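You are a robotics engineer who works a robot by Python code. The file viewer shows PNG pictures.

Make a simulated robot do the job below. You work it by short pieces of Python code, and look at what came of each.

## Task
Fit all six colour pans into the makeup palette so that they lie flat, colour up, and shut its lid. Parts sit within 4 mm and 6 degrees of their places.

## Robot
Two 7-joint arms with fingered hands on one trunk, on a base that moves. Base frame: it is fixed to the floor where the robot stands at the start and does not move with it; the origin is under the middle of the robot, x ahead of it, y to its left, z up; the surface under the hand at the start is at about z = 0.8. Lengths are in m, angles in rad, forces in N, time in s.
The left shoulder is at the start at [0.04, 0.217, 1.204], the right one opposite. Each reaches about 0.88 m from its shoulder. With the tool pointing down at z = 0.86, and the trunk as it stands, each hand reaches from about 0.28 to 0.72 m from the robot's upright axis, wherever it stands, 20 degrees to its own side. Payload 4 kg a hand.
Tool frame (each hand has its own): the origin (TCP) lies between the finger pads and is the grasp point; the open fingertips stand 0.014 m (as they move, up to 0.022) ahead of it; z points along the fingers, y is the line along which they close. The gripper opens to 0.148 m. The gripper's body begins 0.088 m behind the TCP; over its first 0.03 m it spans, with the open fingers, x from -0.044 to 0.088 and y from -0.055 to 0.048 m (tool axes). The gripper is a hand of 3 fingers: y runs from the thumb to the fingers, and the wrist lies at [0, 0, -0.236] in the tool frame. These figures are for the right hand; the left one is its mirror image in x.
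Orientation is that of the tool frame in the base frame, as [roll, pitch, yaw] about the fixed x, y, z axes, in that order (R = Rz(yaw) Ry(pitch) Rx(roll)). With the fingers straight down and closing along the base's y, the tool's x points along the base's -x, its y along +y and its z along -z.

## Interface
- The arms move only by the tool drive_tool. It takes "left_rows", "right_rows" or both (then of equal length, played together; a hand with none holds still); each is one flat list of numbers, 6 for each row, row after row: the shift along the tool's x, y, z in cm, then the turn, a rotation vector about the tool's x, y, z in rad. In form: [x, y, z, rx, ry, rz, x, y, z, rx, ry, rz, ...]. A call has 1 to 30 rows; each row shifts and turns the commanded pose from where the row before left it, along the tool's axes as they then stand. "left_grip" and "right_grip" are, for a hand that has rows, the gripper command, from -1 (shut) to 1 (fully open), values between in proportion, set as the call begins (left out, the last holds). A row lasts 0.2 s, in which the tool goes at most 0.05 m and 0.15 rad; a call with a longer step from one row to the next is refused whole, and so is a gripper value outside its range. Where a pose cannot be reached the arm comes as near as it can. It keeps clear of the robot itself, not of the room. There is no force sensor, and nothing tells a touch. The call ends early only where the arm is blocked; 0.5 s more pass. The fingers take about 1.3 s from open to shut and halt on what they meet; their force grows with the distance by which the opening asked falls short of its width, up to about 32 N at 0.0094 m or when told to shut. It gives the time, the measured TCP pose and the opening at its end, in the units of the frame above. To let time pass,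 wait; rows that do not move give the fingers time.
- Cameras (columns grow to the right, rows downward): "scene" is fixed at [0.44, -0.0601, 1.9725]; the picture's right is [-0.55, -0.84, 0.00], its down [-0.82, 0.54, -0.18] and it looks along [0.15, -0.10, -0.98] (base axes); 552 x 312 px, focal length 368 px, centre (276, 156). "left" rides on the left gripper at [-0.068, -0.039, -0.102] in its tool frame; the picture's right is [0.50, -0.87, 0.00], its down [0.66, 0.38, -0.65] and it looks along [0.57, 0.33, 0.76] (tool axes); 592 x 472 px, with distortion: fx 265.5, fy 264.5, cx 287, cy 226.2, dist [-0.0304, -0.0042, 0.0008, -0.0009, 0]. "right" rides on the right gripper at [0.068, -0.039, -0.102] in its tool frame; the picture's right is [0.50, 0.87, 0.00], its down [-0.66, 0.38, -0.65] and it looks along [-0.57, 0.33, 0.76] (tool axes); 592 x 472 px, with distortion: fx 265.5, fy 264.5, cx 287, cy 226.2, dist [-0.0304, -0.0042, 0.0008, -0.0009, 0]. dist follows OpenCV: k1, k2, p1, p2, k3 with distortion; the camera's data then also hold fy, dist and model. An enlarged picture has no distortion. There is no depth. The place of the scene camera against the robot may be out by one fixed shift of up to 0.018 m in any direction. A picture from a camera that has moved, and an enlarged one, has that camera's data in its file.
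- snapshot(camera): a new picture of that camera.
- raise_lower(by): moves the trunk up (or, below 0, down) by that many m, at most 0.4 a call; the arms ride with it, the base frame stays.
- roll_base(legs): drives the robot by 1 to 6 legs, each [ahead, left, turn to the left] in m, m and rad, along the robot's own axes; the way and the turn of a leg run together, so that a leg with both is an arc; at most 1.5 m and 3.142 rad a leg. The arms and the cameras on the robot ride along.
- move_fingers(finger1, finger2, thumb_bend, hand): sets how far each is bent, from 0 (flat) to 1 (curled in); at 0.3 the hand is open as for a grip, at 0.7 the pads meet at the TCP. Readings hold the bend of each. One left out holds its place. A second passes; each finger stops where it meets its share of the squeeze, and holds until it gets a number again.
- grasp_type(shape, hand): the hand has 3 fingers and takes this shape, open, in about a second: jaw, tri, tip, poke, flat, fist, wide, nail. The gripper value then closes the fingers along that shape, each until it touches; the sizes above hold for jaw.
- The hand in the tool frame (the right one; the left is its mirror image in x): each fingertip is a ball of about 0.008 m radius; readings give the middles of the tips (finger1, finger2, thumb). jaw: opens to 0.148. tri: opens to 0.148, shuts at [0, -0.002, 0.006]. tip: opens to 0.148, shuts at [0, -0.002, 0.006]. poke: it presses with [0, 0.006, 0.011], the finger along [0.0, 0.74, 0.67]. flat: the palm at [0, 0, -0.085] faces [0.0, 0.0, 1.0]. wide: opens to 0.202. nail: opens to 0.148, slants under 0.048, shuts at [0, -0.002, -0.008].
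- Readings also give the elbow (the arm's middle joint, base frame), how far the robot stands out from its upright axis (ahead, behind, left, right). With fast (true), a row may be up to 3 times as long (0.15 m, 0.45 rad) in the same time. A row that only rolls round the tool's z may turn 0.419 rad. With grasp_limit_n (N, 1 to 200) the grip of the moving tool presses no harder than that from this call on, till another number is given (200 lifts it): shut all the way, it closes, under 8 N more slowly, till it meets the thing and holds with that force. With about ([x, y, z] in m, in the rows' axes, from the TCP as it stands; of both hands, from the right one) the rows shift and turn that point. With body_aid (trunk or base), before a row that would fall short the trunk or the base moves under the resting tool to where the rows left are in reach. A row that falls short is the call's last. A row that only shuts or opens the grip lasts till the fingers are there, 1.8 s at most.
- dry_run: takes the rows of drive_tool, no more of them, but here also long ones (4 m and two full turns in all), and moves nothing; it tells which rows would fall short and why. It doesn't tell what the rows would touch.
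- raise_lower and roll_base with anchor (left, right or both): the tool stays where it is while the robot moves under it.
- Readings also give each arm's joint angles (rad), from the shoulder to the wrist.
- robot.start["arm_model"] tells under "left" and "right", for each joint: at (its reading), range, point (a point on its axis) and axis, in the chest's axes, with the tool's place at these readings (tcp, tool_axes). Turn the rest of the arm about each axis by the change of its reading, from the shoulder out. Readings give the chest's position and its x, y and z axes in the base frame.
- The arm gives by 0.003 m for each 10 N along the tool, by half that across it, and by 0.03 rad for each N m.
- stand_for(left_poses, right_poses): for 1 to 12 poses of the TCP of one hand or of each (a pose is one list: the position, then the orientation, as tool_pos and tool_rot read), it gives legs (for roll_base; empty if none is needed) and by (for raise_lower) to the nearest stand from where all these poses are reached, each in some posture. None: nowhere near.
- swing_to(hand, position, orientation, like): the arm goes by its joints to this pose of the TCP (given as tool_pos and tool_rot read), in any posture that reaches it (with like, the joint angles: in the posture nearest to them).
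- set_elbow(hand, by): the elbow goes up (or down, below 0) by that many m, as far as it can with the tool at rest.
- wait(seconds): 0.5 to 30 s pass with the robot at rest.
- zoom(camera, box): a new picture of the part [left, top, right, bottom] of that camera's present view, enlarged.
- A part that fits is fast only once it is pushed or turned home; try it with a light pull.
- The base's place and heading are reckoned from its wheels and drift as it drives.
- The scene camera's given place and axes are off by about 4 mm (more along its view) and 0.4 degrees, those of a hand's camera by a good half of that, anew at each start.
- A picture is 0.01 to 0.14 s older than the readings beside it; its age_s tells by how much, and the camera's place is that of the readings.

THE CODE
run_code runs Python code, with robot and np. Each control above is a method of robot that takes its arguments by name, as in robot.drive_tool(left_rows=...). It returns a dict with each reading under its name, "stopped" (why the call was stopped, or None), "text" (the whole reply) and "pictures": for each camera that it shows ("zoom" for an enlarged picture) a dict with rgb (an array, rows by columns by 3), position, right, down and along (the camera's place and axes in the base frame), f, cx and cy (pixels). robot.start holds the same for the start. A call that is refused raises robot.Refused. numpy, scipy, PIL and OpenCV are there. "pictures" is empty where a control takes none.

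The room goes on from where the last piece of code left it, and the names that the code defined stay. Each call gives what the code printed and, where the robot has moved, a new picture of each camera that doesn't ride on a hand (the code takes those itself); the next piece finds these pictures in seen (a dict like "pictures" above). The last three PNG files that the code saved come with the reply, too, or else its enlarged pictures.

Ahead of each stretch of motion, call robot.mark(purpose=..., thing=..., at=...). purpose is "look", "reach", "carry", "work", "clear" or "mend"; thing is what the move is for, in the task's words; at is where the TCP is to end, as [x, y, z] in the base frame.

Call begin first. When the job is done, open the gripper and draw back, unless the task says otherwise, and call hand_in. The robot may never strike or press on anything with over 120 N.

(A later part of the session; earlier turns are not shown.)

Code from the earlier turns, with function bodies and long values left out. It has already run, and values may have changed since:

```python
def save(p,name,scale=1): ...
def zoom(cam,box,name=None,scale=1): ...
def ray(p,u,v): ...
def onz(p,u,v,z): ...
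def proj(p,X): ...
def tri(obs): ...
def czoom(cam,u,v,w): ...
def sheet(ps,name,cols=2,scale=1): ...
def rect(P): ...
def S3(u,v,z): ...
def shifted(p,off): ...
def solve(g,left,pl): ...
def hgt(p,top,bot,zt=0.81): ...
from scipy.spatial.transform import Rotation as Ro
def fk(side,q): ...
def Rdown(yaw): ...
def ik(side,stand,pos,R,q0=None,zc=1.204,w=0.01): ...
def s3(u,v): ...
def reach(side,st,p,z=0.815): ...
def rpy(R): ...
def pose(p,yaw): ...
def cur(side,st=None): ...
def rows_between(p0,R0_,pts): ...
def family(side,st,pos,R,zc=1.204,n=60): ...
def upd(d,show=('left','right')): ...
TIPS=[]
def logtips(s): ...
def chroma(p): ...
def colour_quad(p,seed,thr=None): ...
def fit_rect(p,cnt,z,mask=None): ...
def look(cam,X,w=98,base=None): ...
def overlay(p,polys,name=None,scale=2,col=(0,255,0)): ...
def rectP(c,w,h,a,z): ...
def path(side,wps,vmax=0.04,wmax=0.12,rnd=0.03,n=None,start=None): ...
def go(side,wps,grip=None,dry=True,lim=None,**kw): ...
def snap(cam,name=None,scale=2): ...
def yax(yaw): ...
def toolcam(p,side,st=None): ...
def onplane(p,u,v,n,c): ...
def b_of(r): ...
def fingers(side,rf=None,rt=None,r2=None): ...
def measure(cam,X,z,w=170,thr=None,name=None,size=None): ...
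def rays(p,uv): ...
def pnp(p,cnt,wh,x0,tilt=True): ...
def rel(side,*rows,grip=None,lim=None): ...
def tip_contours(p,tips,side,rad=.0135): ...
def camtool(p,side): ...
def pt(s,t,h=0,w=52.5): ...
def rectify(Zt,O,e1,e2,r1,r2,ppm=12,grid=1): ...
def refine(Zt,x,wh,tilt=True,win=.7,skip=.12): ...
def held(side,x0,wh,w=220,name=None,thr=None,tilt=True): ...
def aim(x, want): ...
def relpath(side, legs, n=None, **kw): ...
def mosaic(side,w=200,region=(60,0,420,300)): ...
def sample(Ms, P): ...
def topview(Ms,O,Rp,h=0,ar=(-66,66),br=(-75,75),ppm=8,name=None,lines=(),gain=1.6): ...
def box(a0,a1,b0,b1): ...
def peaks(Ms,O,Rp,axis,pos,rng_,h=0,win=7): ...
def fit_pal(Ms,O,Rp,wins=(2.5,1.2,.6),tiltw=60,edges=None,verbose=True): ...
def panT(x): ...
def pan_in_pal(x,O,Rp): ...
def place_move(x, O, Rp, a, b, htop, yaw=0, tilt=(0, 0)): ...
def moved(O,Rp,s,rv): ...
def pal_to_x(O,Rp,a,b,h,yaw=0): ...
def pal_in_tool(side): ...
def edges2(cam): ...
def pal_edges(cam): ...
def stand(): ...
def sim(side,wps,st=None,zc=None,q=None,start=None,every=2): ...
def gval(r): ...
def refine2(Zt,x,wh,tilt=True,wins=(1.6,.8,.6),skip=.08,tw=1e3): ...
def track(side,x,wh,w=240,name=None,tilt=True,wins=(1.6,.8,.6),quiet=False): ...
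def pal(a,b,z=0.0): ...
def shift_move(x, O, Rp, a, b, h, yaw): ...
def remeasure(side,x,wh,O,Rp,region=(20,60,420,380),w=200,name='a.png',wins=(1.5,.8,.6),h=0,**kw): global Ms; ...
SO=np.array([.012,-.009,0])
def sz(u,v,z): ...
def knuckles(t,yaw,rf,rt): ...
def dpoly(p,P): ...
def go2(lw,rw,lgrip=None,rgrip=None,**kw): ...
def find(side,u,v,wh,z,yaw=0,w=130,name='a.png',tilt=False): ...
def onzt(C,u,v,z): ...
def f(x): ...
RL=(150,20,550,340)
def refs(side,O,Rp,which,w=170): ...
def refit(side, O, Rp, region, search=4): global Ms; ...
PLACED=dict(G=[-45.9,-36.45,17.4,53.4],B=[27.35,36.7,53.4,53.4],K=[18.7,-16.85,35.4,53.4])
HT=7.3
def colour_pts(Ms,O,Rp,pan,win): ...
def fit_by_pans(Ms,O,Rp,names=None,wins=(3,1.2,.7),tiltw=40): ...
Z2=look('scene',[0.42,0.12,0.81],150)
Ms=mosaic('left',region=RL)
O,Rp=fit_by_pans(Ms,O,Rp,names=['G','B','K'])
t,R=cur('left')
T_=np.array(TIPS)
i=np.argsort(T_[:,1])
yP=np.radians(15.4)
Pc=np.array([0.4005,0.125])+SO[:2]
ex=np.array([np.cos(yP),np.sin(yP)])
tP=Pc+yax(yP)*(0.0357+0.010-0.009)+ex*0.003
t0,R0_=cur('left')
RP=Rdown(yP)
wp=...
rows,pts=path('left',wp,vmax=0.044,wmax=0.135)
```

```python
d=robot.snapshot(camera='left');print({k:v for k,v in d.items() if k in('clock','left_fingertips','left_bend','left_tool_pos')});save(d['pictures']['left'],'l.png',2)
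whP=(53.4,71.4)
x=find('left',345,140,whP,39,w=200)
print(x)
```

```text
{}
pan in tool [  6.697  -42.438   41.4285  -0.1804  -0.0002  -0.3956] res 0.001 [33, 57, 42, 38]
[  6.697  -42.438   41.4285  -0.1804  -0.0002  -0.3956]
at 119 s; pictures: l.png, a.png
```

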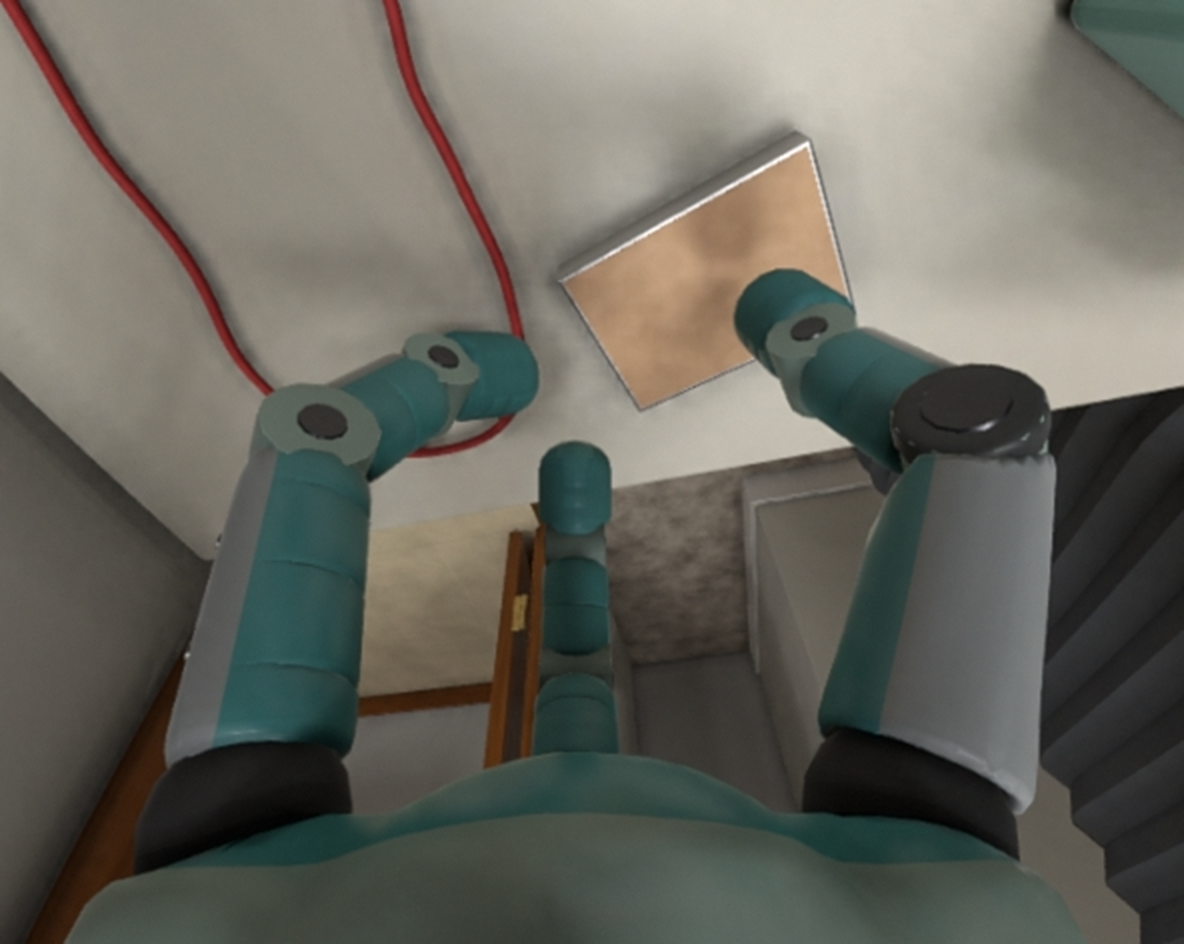

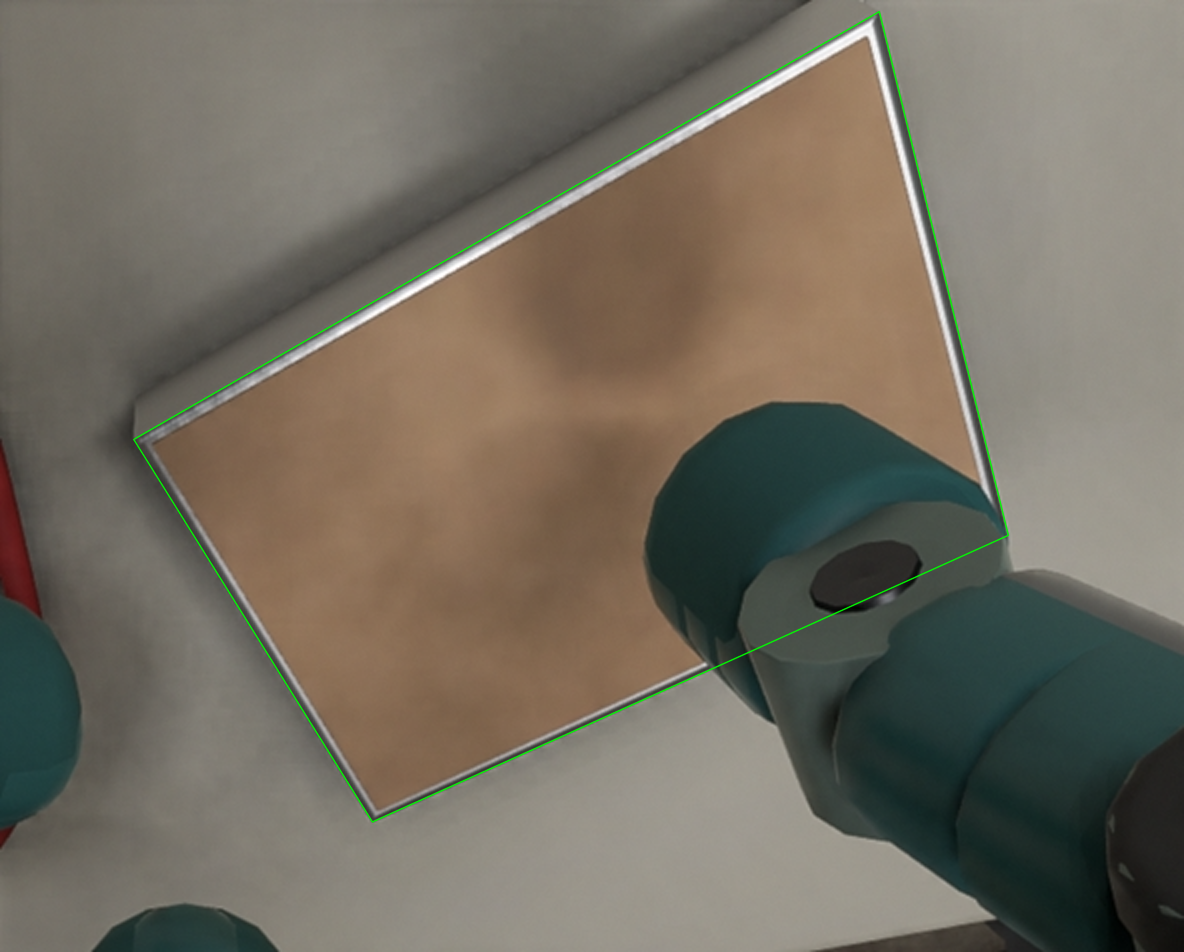

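```python
d=fingers('left',rt=0.084);print(d['text'][:700])
```

```text
left t 120.2 p [0.4054 0.153  0.8514] yaw 15.8 z-axis [ 0.0014 -0.0085 -1.    ] gap 0.0543 bend [0.64, 0.64, 0.45] 
   tips [[-0.017, 0.0106, 0.0055], [0.0166, 0.01, 0.0059], [-0.0003, -0.0581, 0.0063]] q [2.065, 1.646, -2.45, 2.035, -2.204, 1.468, -1.152] elbow [0.1665, 0.27, 1.188]
clock: 120.2
left_tool_pos: [0.4054, 0.153, 0.8514]
left_tool_rot: [-3.133, -0.001, -2.865]
left_finger_gap: 0.0543
left_shape: fingers
left_bend: [0.64, 0.64, 0.45]
left_fingertips: [[-0.017, 0.0106, 0.0055], [0.0166, 0.01, 0.0059], [-0.0003, -0.0581, 0.0063]]
left_joint angles: [2.065, 1.646, -2.45, 2.035, -2.204, 1.468, -1.152]
left_elbow: [0.1665, 0.27, 1.188]
right_tool_pos: [0.6639, -0.5781, 0.899]
right_tool_rot: [-3.14, 0.002, -1.572]
right_finger_gap: 0.0436
right_shape: fingers
right_bend: [0.63, 0.63, 0.5]
right_fingertips: [[0.0182, 0.0105, 0.0056], [-0.0184, 0.0112, 0.0071], [-0.0002, -0.0455, 0.006]]
right_joint angles: [1.534, 0.333, -1.792, 0.873, -1.932, 1.628, -0.087]
right
at 120 s; pictures: scene
```

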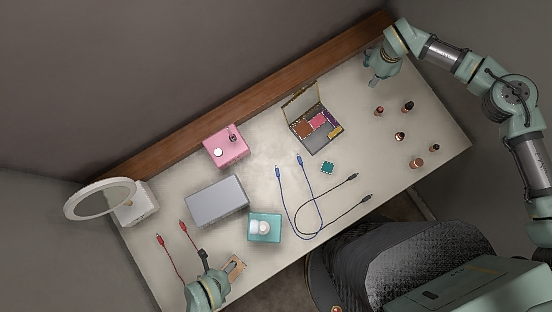

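```python
s_,da=aim(x,(3,-35.9,21,-0.4));print(s_,da)
relpath('left',[(s_,da)],n=3,lim=200)
fingers('left',rt=0.084)
x=track('left',np.r_[3,-35.9,21,-.4,0,0],whP,w=220,name='a.png',tilt=False,wins=(3,1.2,.7))
l=snap('left','l.png',2)
```

```text
[ 3.5594 -6.5498 20.4285] 0.21955215234630135
left t 121.5 p [0.4043 0.1455 0.8319] yaw 15.2 z-axis [-0.0009 -0.0081 -1.    ] gap 0.0827 bend [0.64, 0.64, 0.31] 
   tips [[-0.017, 0.0106, 0.0055], [0.0166, 0.01, 0.0059], [-0.0002, -0.0876, 0.0047]] q [2.018, 1.597, -2.503, 2.03, -2.185, 1.344, -1.063] elbow [0.178, 0.2722, 1.1917]
left t 122.3 p [0.4042 0.1454 0.8319] yaw 15.0 z-axis [-0.0009 -0.0081 -1.    ] gap 0.0837 bend [0.64, 0.64, 0.3] 
   tips [[-0.017, 0.0106, 0.0055], [0.0166, 0.01, 0.0059], [-0.0003, -0.087, 0.0038]] q [2.018, 1.597, -2.503, 2.032, -2.187, 1.344, -1.065] elbow [0.178, 0.2722, 1.1917]
pan in tool [  2.6985 -35.3963  21.3258  -0.699   -0.0008  -0.5323] res 0.019 [57, 56, 36, 42]
at 122 s; pictures: scene, a.png, l.png
```

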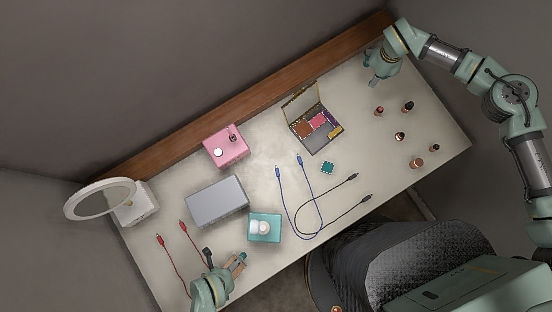

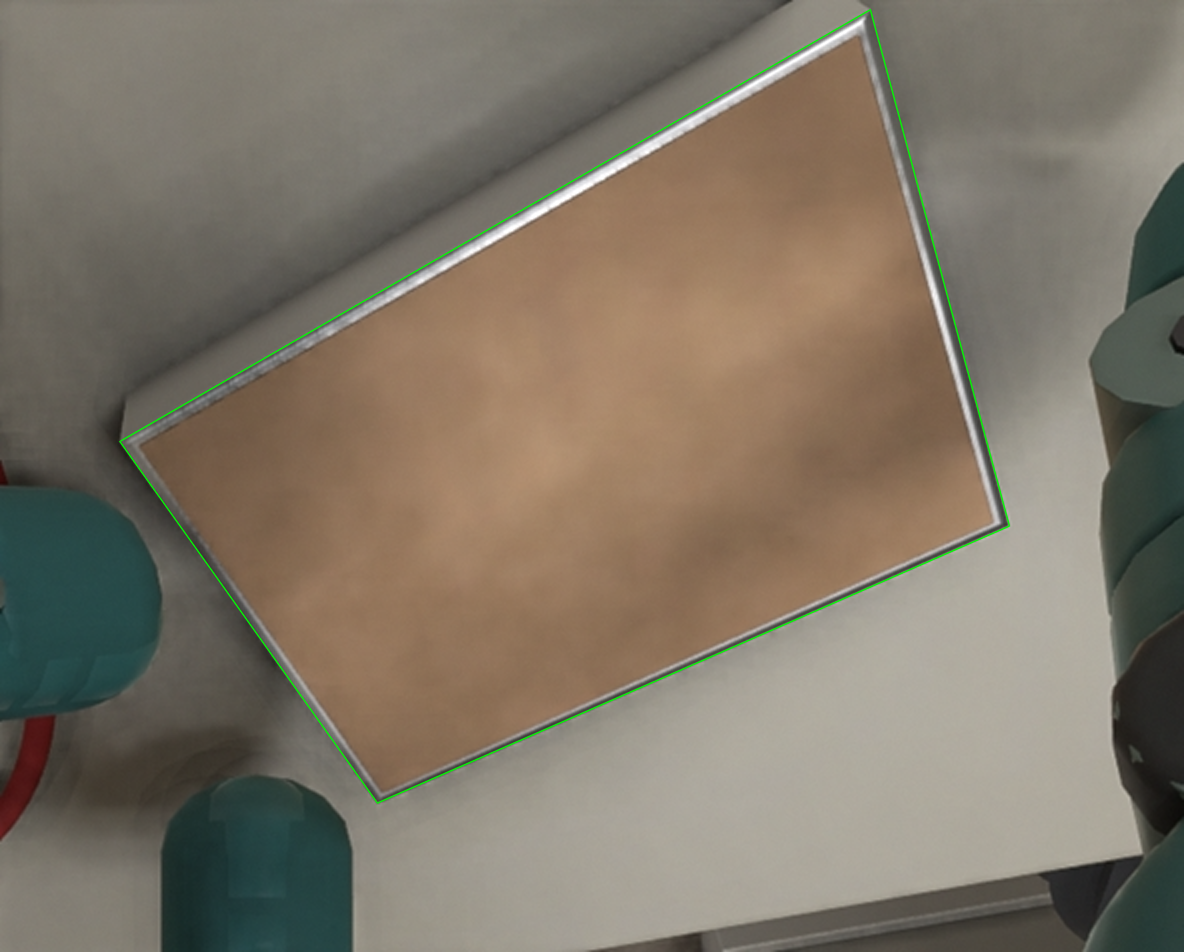

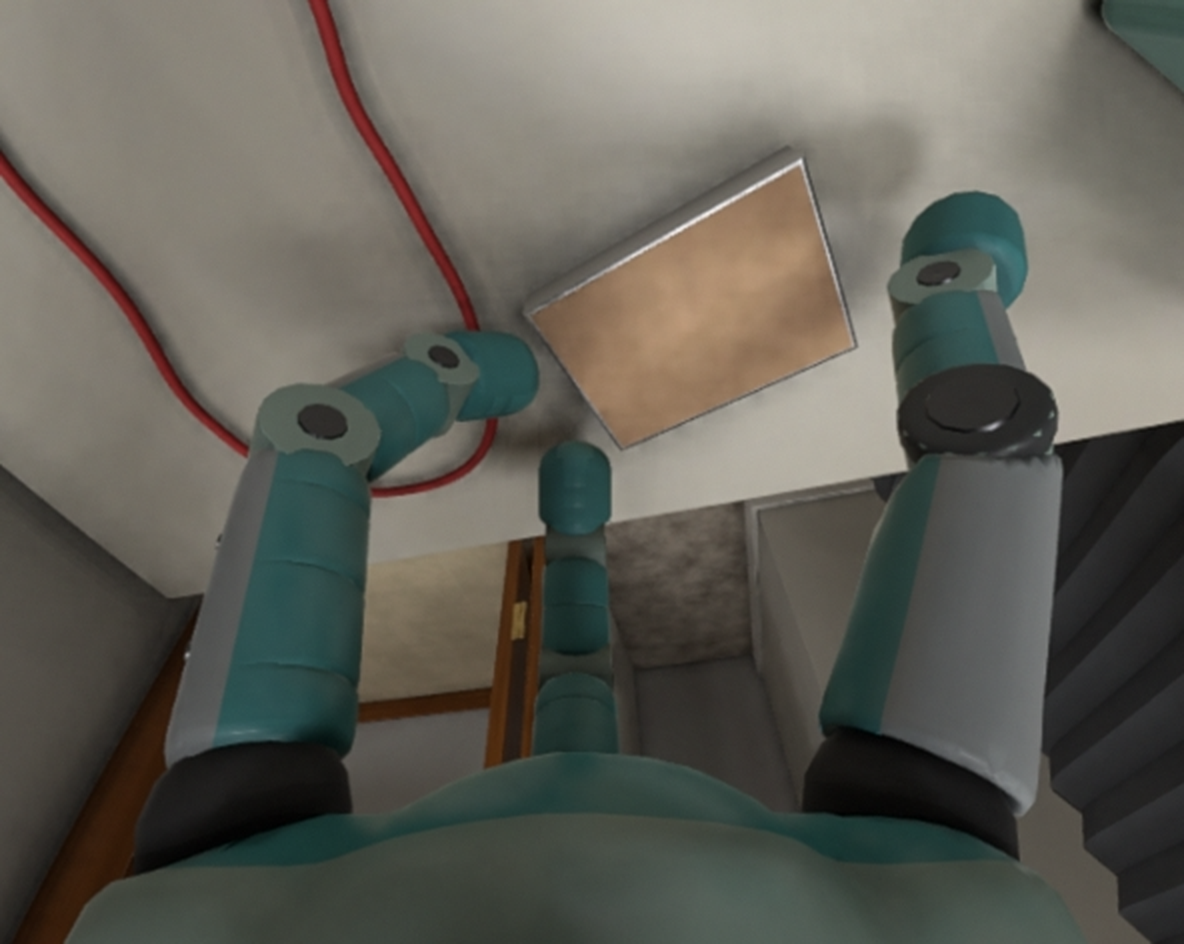

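```python
C=camtool(l,'left')
for u,v in((440,247),(462,290),(475,328),(493,425),(478,462)):
    o,d_=ray(C,u/2,v/2);print(np.round((o+d_*(0.030-o[2])/d_[2])*1000,1))
t,R=cur('left');rv=R.T@np.cross(R[:,2],[0,0,-1]);print(np.degrees(rv))
```

```text
[-45.7  11.4  30. ]
[-33.9  13.6  30. ]
[-23.3  17.3  30. ]
[ 6.8 32.8 30. ]
[17.  46.4 30. ]
[-0.435  -0.1719 -0.    ]
at 122 s; pictures: none, as the robot has not moved
```

```python
rvd=np.array([-.35,-.15,-.2]);Rt=Ro.from_rotvec(np.radians(rvd)).as_matrix()
s_=x[:3]-Rt@np.array([2.8,-35.6,5.5]);print(s_)
relpath('left',[(s_,rvd)],n=4,lim=6)
x=track('left',np.r_[2.8,-35.6,5.5,-.5,0,0],whP,w=240,name='a.png',tilt=True,wins=(2,1,.6))
```

```text
[ 0.0374  0.179  15.6012]
left t 123.5 p [0.4036 0.1449 0.8162] yaw 15.3 z-axis [ 0.0023 -0.001  -1.    ] gap 0.0873 bend [0.64, 0.64, 0.29] 
   tips [[-0.017, 0.0106, 0.0055], [0.0166, 0.01, 0.0059], [0.0007, -0.0915, 0.0022]] q [1.97, 1.559, -2.532, 2.014, -2.18, 1.25, -1.0] elbow [0.1935, 0.2662, 1.1956]
pan in tool [  2.6597 -35.2868   5.1284  -0.6419   0.288   -0.3624] res 0.018 [21, 53, 23, 42]
at 124 s; pictures: scene, a.png
```

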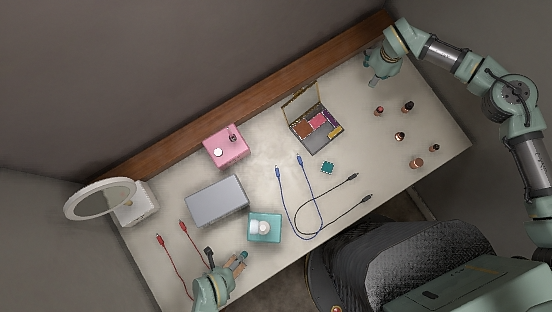

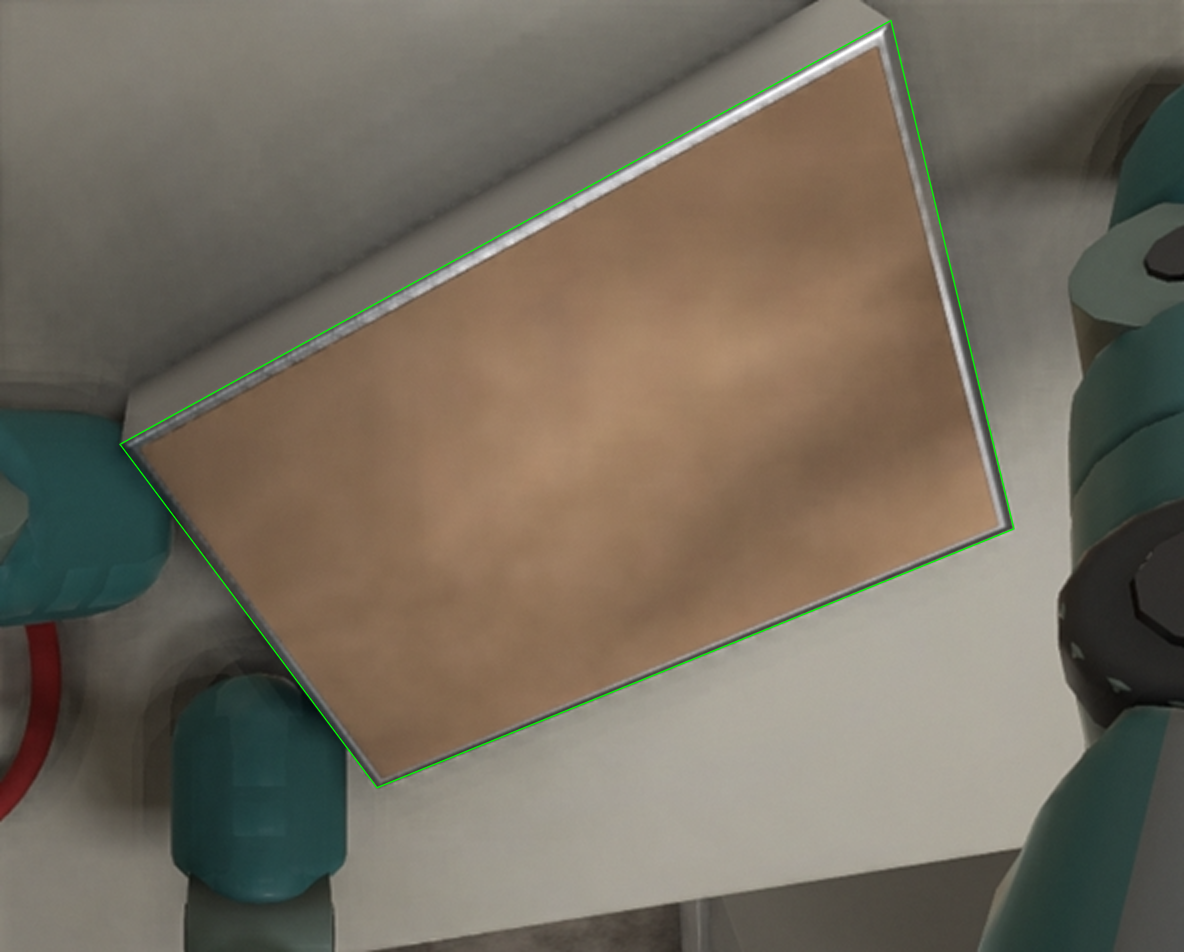

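```python
fingers('left',rt=0.0705)
x=track('left',np.r_[2.7,-32.5,5.1,-.8,0,0],whP,w=240,name='a.png',tilt=True,wins=(3.5,1.2,.6))
```

```text
left t 125.0 p [0.4037 0.1449 0.8161] yaw 15.3 z-axis [ 0.0023 -0.001  -1.    ] gap 0.0802 bend [0.64, 0.64, 0.34] 
   tips [[-0.017, 0.0106, 0.0055], [0.0166, 0.01, 0.0059], [-0.0002, -0.0836, 0.0045]] q [1.97, 1.559, -2.532, 2.014, -2.18, 1.248, -1.0] elbow [0.191, 0.2655, 1.197]
pan in tool [  2.766  -35.2392   5.0365  -0.6401   0.2623  -0.3224] res 0.020 [23, 54, 27, 42]
at 125 s; pictures: scene, a.png
```

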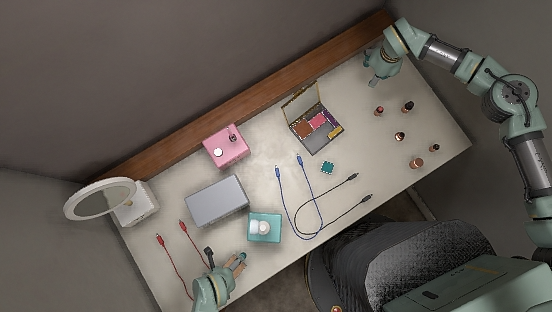

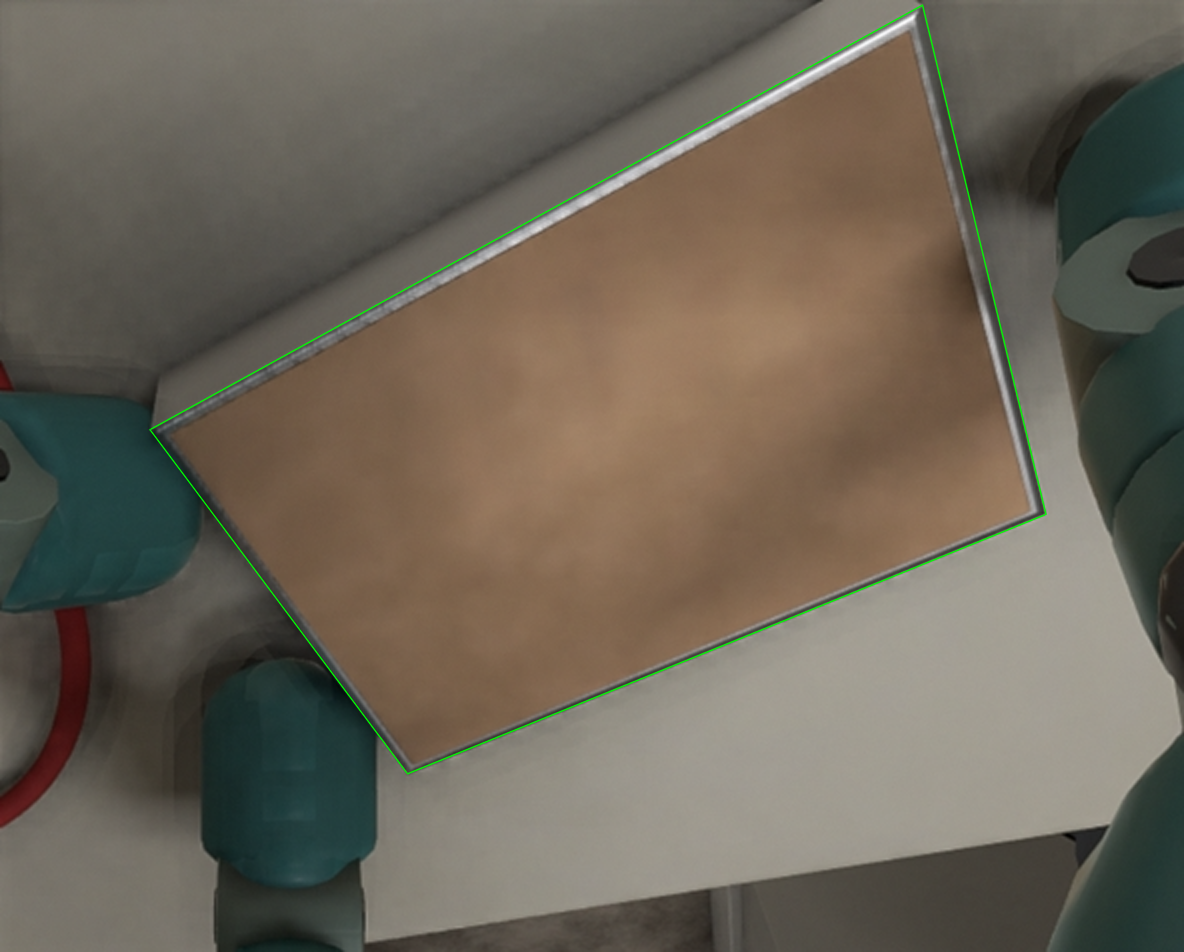

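```python
upd(robot.move_fingers(hand='left',thumb_bend=0.40),('left',));logtips('left')
x=track('left',np.r_[2.7,-32.5,5.1,-.8,0,0],whP,w=240,name='a.png',tilt=True,wins=(3.5,1.2,.6))
```

```text
left t 126.3 p [0.4039 0.1447 0.8167] yaw 15.3 z-axis [ 0.0023 -0.001  -1.    ] gap 0.0701 bend [0.63, 0.63, 0.38] 
   tips [[-0.0167, 0.0109, 0.0066], [0.0158, 0.0118, 0.0057], [-0.0003, -0.0715, 0.0059]] q [1.972, 1.56, -2.532, 2.014, -2.18, 1.25, -1.0] elbow [0.191, 0.2655, 1.197]
pan in tool [  2.8062 -31.204    5.6322  -0.507    0.2338  -0.293 ] res 0.019 [27, 52, 17, 33]
at 126 s; pictures: scene, a.png
```

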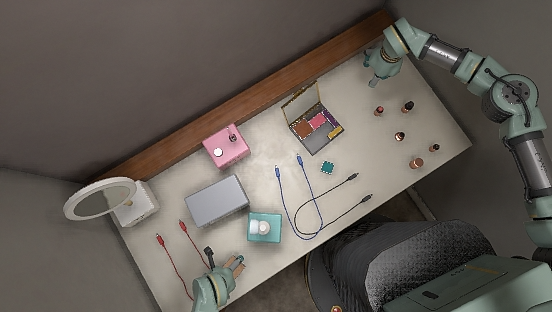

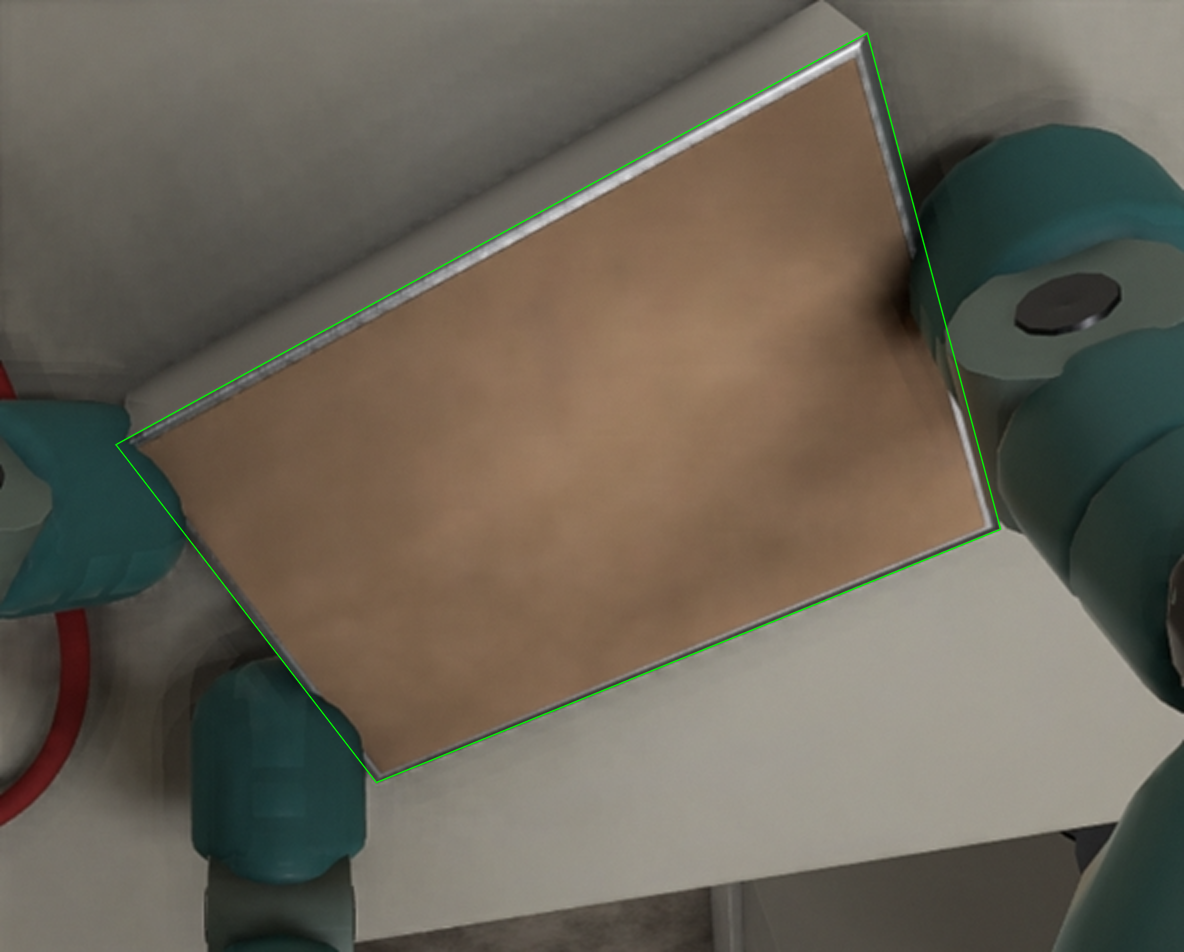

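```python
robot.mark(purpose='carry',thing='peach colour pan',at=[0.606,-0.29,0.82])
rel('left',(0,0,-4),(0,0,-6),(0,0,-6))
x=track('left',x,whP,w=240,name='a.png',tilt=True,wins=(2,1,.6))
```

```text
left t 127.4 p [0.4036 0.1455 0.8316] yaw 15.3 z-axis [ 0.0043 -0.0005 -1.    ] gap 0.0701 bend [0.63, 0.64, 0.38] 
   tips [[-0.0167, 0.0109, 0.0066], [0.0158, 0.0118, 0.0057], [-0.0003, -0.0715, 0.0059]] q [2.0, 1.597, -2.487, 2.04, -2.199, 1.346, -1.051] elbow [0.1745, 0.2692, 1.194]
pan in tool [  2.6922 -31.1767   5.7592  -0.3263   0.3163   0.7753] res 0.019 [39, 49, 10, 31]
at 127 s; pictures: scene, a.png
```

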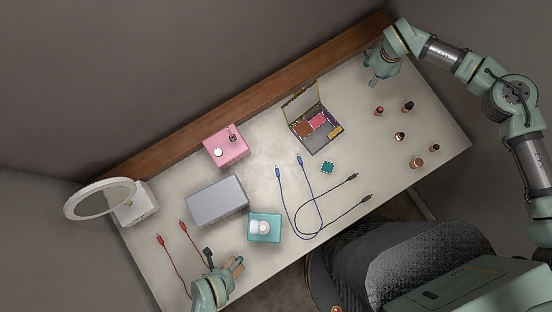

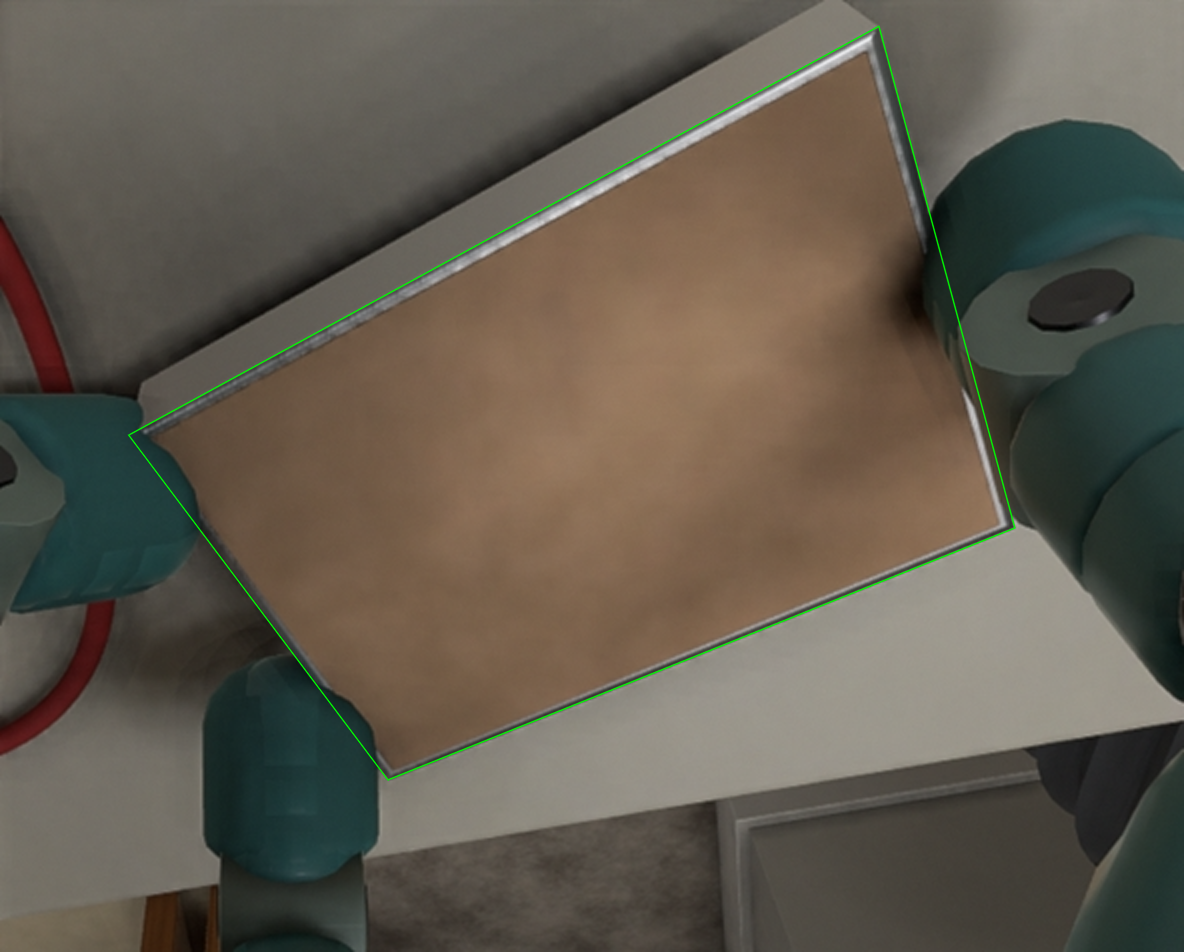

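```python
xP=x.copy()
Opal=np.array([0.6368,-0.3506,0.8096]);Rpal=Ro.from_euler('z',6.46,degrees=True).as_matrix()
def tcp_for(x,a,b,h,yaw=0,tilt=(0,0)):
    c,R=panT(x);Rd=Rpal@Ro.from_rotvec(np.radians([tilt[0],tilt[1],0])).as_matrix()@Rdown(np.radians(yaw))
    Rt=Rd@R.T;return Opal+Rpal@np.array([a,b,h])/1000-Rt@c/1000,Rt
tH,RH=tcp_for(xP,-27.5,27.5,30,0,(2,0));print(tH)
wp=[([0.42,0.15,0.905],Rdown(np.radians(14))),([0.575,0.135,0.93],Rdown(np.radians(11))),([0.595,-0.05,0.93],Rdown(np.radians(9))),([0.603,-0.28,0.905],RH),(tH,RH)]
q=sim('left',wp)
rows,pts=path('left',wp,vmax=0.035,rnd=0.04);print(len(pts),robot.dry_run(left_rows=rows)['text'][:300])
```

```text
[ 0.6057 -0.2953  0.8466]
[0.408 0.147 0.851] elbow [0.178 0.268 1.19 ] [ 2.03  1.62 -2.44  2.03 -2.2   1.43 -1.12] 0.0
[0.443 0.148 0.908] elbow [0.197 0.264 1.204] [ 2.1   1.56 -2.33  1.97 -2.14  1.63 -1.27] 0.0
[0.521 0.14  0.921] elbow [0.272 0.238 1.239] [ 2.    1.32 -2.29  1.72 -1.95  1.5  -1.31] 0.0
[0.577 0.111 0.93 ] elbow [0.328 0.203 1.252] [ 1.92  1.14 -2.23  1.55 -1.83  1.47 -1.34] 0.0
[0.586 0.033 0.93 ] elbow [0.363 0.174 1.258] [ 1.88  1.01 -2.19  1.64 -1.84  1.44 -1.13] 0.0
[ 0.594 -0.046  0.929] elbow [0.401 0.132 1.261] [ 1.83  0.86 -2.13  1.66 -1.83  1.42 -0.96] 0.0
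[ 0.598 -0.124  0.922] elbow [0.437 0.079 1.258] [ 1.78  0.69 -2.09  1.65 -1.84  1.41 -0.81] 0.0
[ 0.6   -0.203  0.913] elbow [0.465 0.014 1.251] [ 1.73  0.5  -2.05  1.58 -1.84  1.42 -0.7 ] 0.0
[ 0.603 -0.275  0.898] elbow [ 0.481 -0.055  1.236] [ 1.68  0.31 -2.02  1.44 -1.84  1.43 -0.66] 0.0
[ 0.606 -0.295  0.847] elbow [ 0.483 -0.081  1.198] [ 1.57  0.24 -2.03  1.33 -1.86  1.37 -0.65] 0.0
22 every row is in reach
left fingertips at the last pose, as now bent (base frame): [[0.623, -0.282, 0.839], [0.59, -0.285, 0.84], [0.615, -0.366, 0.836]]
at 127 s; pictures: scene
```

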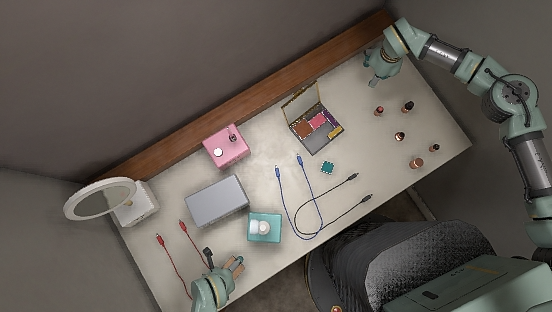

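```python
go('left',wp,vmax=0.035,rnd=0.04)
x=track('left',xP,whP,w=240,name='a.png',tilt=True,wins=(2,1,.6))
l=snap('left','l.png',2)
```

```text
left t 132.5 p [ 0.6068 -0.2957  0.847 ] yaw 6.3 z-axis [ 0.003   0.0462 -0.9989] gap 0.0698 bend [0.63, 0.64, 0.38] 
   tips [[-0.0167, 0.0109, 0.0066], [0.0158, 0.0118, 0.0057], [-0.0003, -0.0715, 0.0059]] q [1.524, 0.26, -1.913, 1.332, -1.988, 1.487, -0.679] elbow [0.4796, -0.074, 1.1841]
pan in tool [  2.5101 -31.1023   5.9476  -0.3247   0.0875   1.0129] res 0.017 [53, 57, 21, 32]
at 132 s; pictures: scene, a.png, l.png
```

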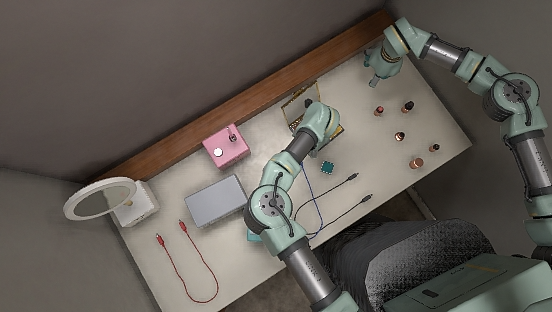

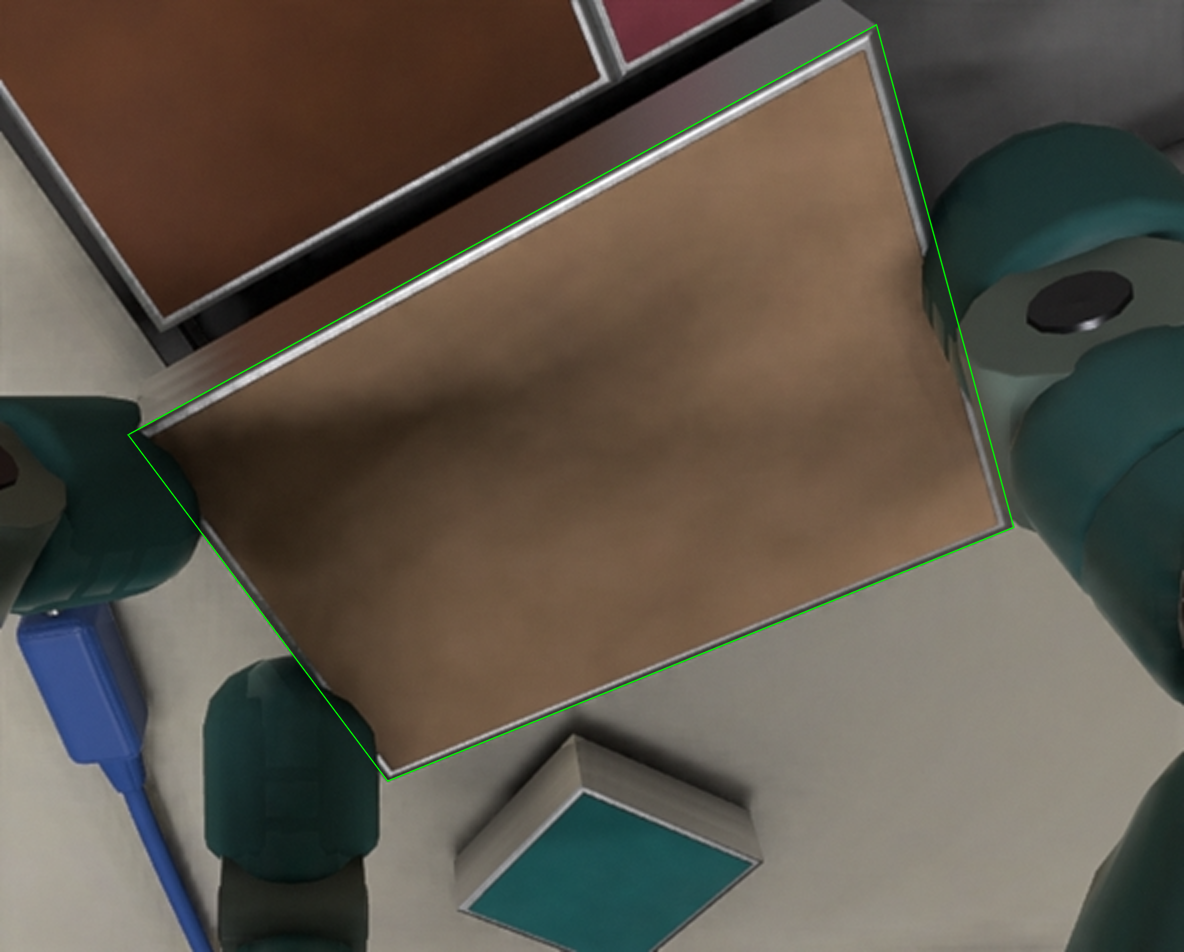

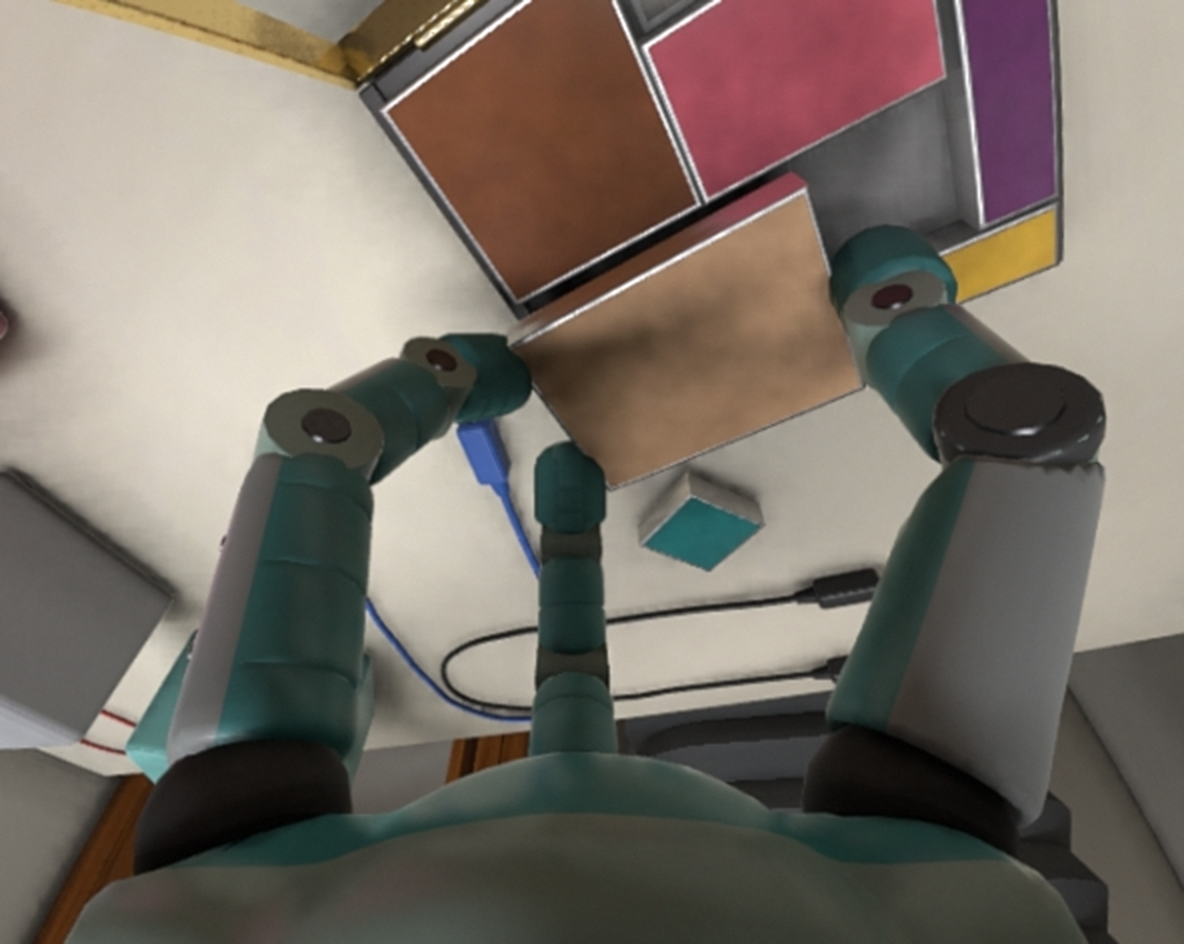

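```python
RL2=(170,0,560,280)
PLACED['K']=[18.5,-16.85,35.4,53.4]
Ms=mosaic('left',region=RL2)
t,R=cur('left');O=R.T@(Opal-t)*1000;Rp=R.T@Rpal
print(O,Rp[:,2])
O,Rp=fit_by_pans(Ms,O,Rp,names=['G','B','K','U'])
print(pan_in_pal(x,O,Rp))
L_=box(-54.5,54.5,-63.4,63.4)
for k,(a,b,da,db,*_) in PLACED.items(): L_+=box(a-da/2,a+da/2,b-db/2,b+db/2)
topview(Ms,O,Rp,HT,name='c.png',lines=L_);
print('pal in base',t+R@O/1000,np.degrees(np.arctan2((R@Rp)[1,0],(R@Rp)[0,0])))
```

```text
[-23.5155 -59.5049  34.9136] [-0.008   0.0456 -0.9989]
O [-21.8575 -59.3662  35.225 ] up [-0.0014  0.0483 -0.9988] {'Ga+': (10, 0.18), 'Ga-': (9, 0.04), 'Gb-': (8, -0.26), 'Ba+': (16, 0.03), 'Ba-': (20, 0.06), 'Bb+': (20, 0.01), 'Bb-': (18, -0.01), 'Ka+': (8, -0.08), 'Ka-': (20, -0.08), 'Kb+': (13, 0.0), 'Kb-': (6, -0.0), 'Ua-': (8, -0.29), 'Ub+': (21, 0.02), 'Ub-': (17, 0.01)}
(array([-24.4449,  26.7851,  30.5745]), np.float64(0.4027921991188874), array([ 0.935 , -2.6798]))
pal in base [ 0.6351 -0.3506  0.8093] 6.2065382502118505
at 132 s; pictures: c.png
```

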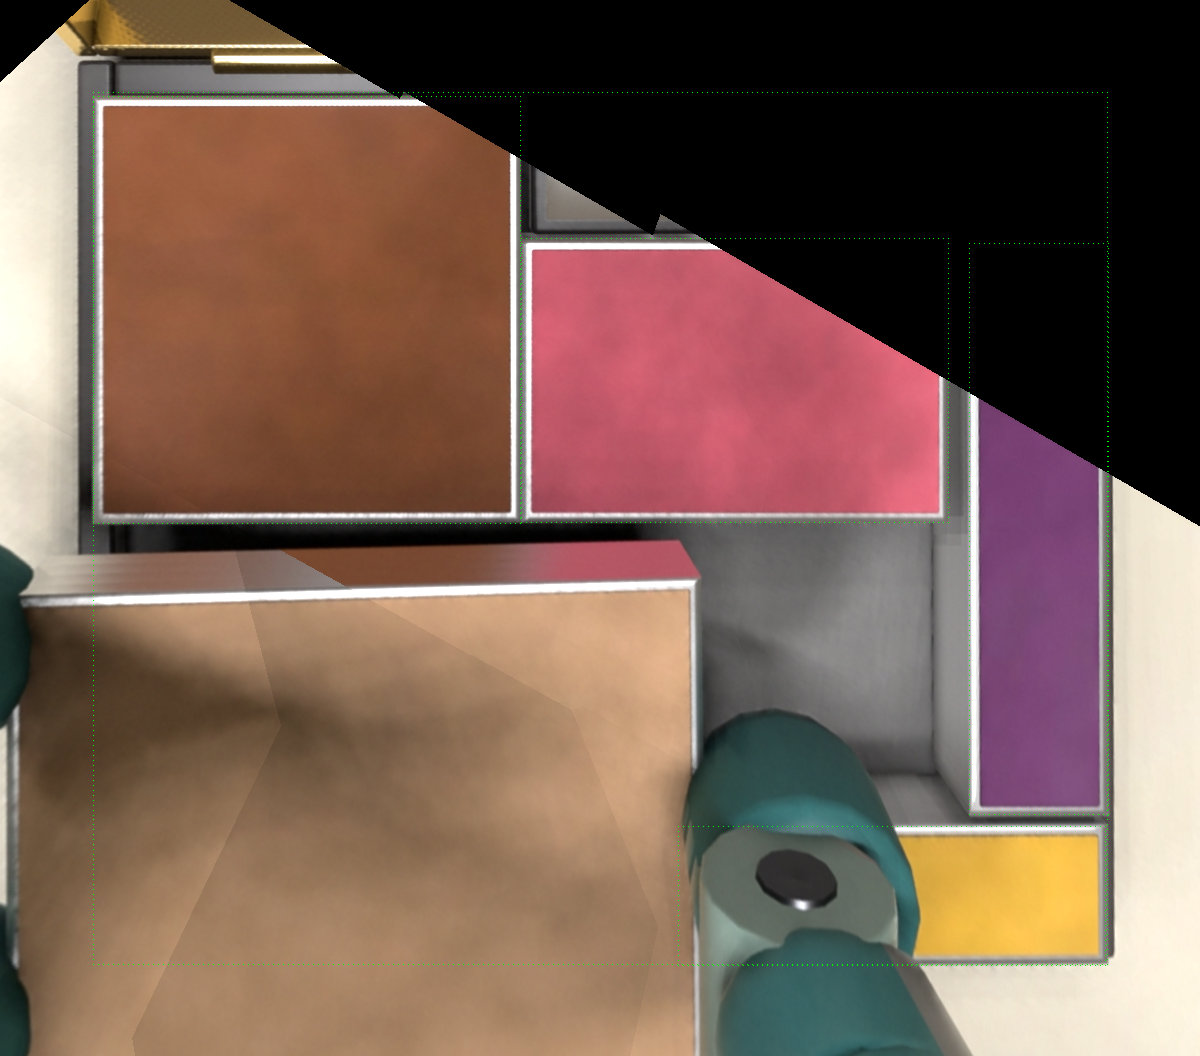

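```python
def remeas(x,O,Rp,name=None):
    global Ms
    x=track('left',x,whP,w=240,name=None,tilt=True,wins=(1.5,.8,.6))
    Ms=mosaic('left',region=RL2)
    O,Rp=fit_by_pans(Ms,O,Rp,names=['G','B','K','U'],wins=(2.5,1.2,.7))
    print('pan in pal',pan_in_pal(x,O,Rp))
    if name: topview(Ms,O,Rp,HT,name=name,lines=L_)
    return x,O,Rp
s_,rv=place_move(x,O,Rp,-27.1,26.9,21,0,(2,0));print(s_,rv)
relpath('left',[(s_,rv),(s_,rv)],n=3);rel('left',(0,0,0))
O,Rp=moved(O,Rp,s_,rv)
x,O,Rp=remeas(x,O,Rp,'c.png')
```

```text
[ 2.5488 -0.2929  9.896 ] [ 0.6862 -0.9371  0.3944]
left t 134.2 p [ 0.6053 -0.2955  0.836 ] yaw 5.9 z-axis [ 0.0187  0.0337 -0.9993] gap 0.0698 bend [0.63, 0.64, 0.38] 
   tips [[-0.0167, 0.0109, 0.0066], [0.0158, 0.0118, 0.0057], [-0.0003, -0.0715, 0.0059]] q [1.504, 0.271, -1.915, 1.353, -2.012, 1.454, -0.653] elbow [0.4809, -0.0678, 1.1743]
left t 134.7 p [ 0.6049 -0.295   0.836 ] yaw 5.9 z-axis [ 0.0187  0.0337 -0.9993] gap 0.0698 bend [0.63, 0.64, 0.38] 
   tips [[-0.0167, 0.0109, 0.0066], [0.0158, 0.0118, 0.0057], [-0.0003, -0.0715, 0.0059]] q [1.504, 0.272, -1.915, 1.356, -2.012, 1.454, -0.651] elbow [0.48, -0.0679, 1.1747]
pan in tool [  2.5146 -31.1085   5.9336  -0.3288   0.0888   1.0129] res 0.019 [55, 57, 24, 32]
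O [-24.0688 -59.8863  25.2316] up [-0.0147  0.0369 -0.9992] {'Ga+': (11, 0.19), 'Ga-': (10, 0.04), 'Gb-': (8, -0.27), 'Ba+': (13, 0.03), 'Ba-': (20, 0.04), 'Bb+': (20, 0.01), 'Bb-': (17, -0.01), 'Ka+': (4, -0.07), 'Ka-': (20, -0.07), 'Kb+': (13, -0.01), 'Kb-': (5, -0.0), 'Ua-': (8, -0.26), 'Ub+': (19, 0.04), 'Ub-': (15, -0.01)}
pan in pal (array([-26.6711,  28.2442,  19.9541]), np.float64(-0.06422032616452202), array([ 0.1558, -2.0274]))
at 135 s; pictures: scene, c.png
```

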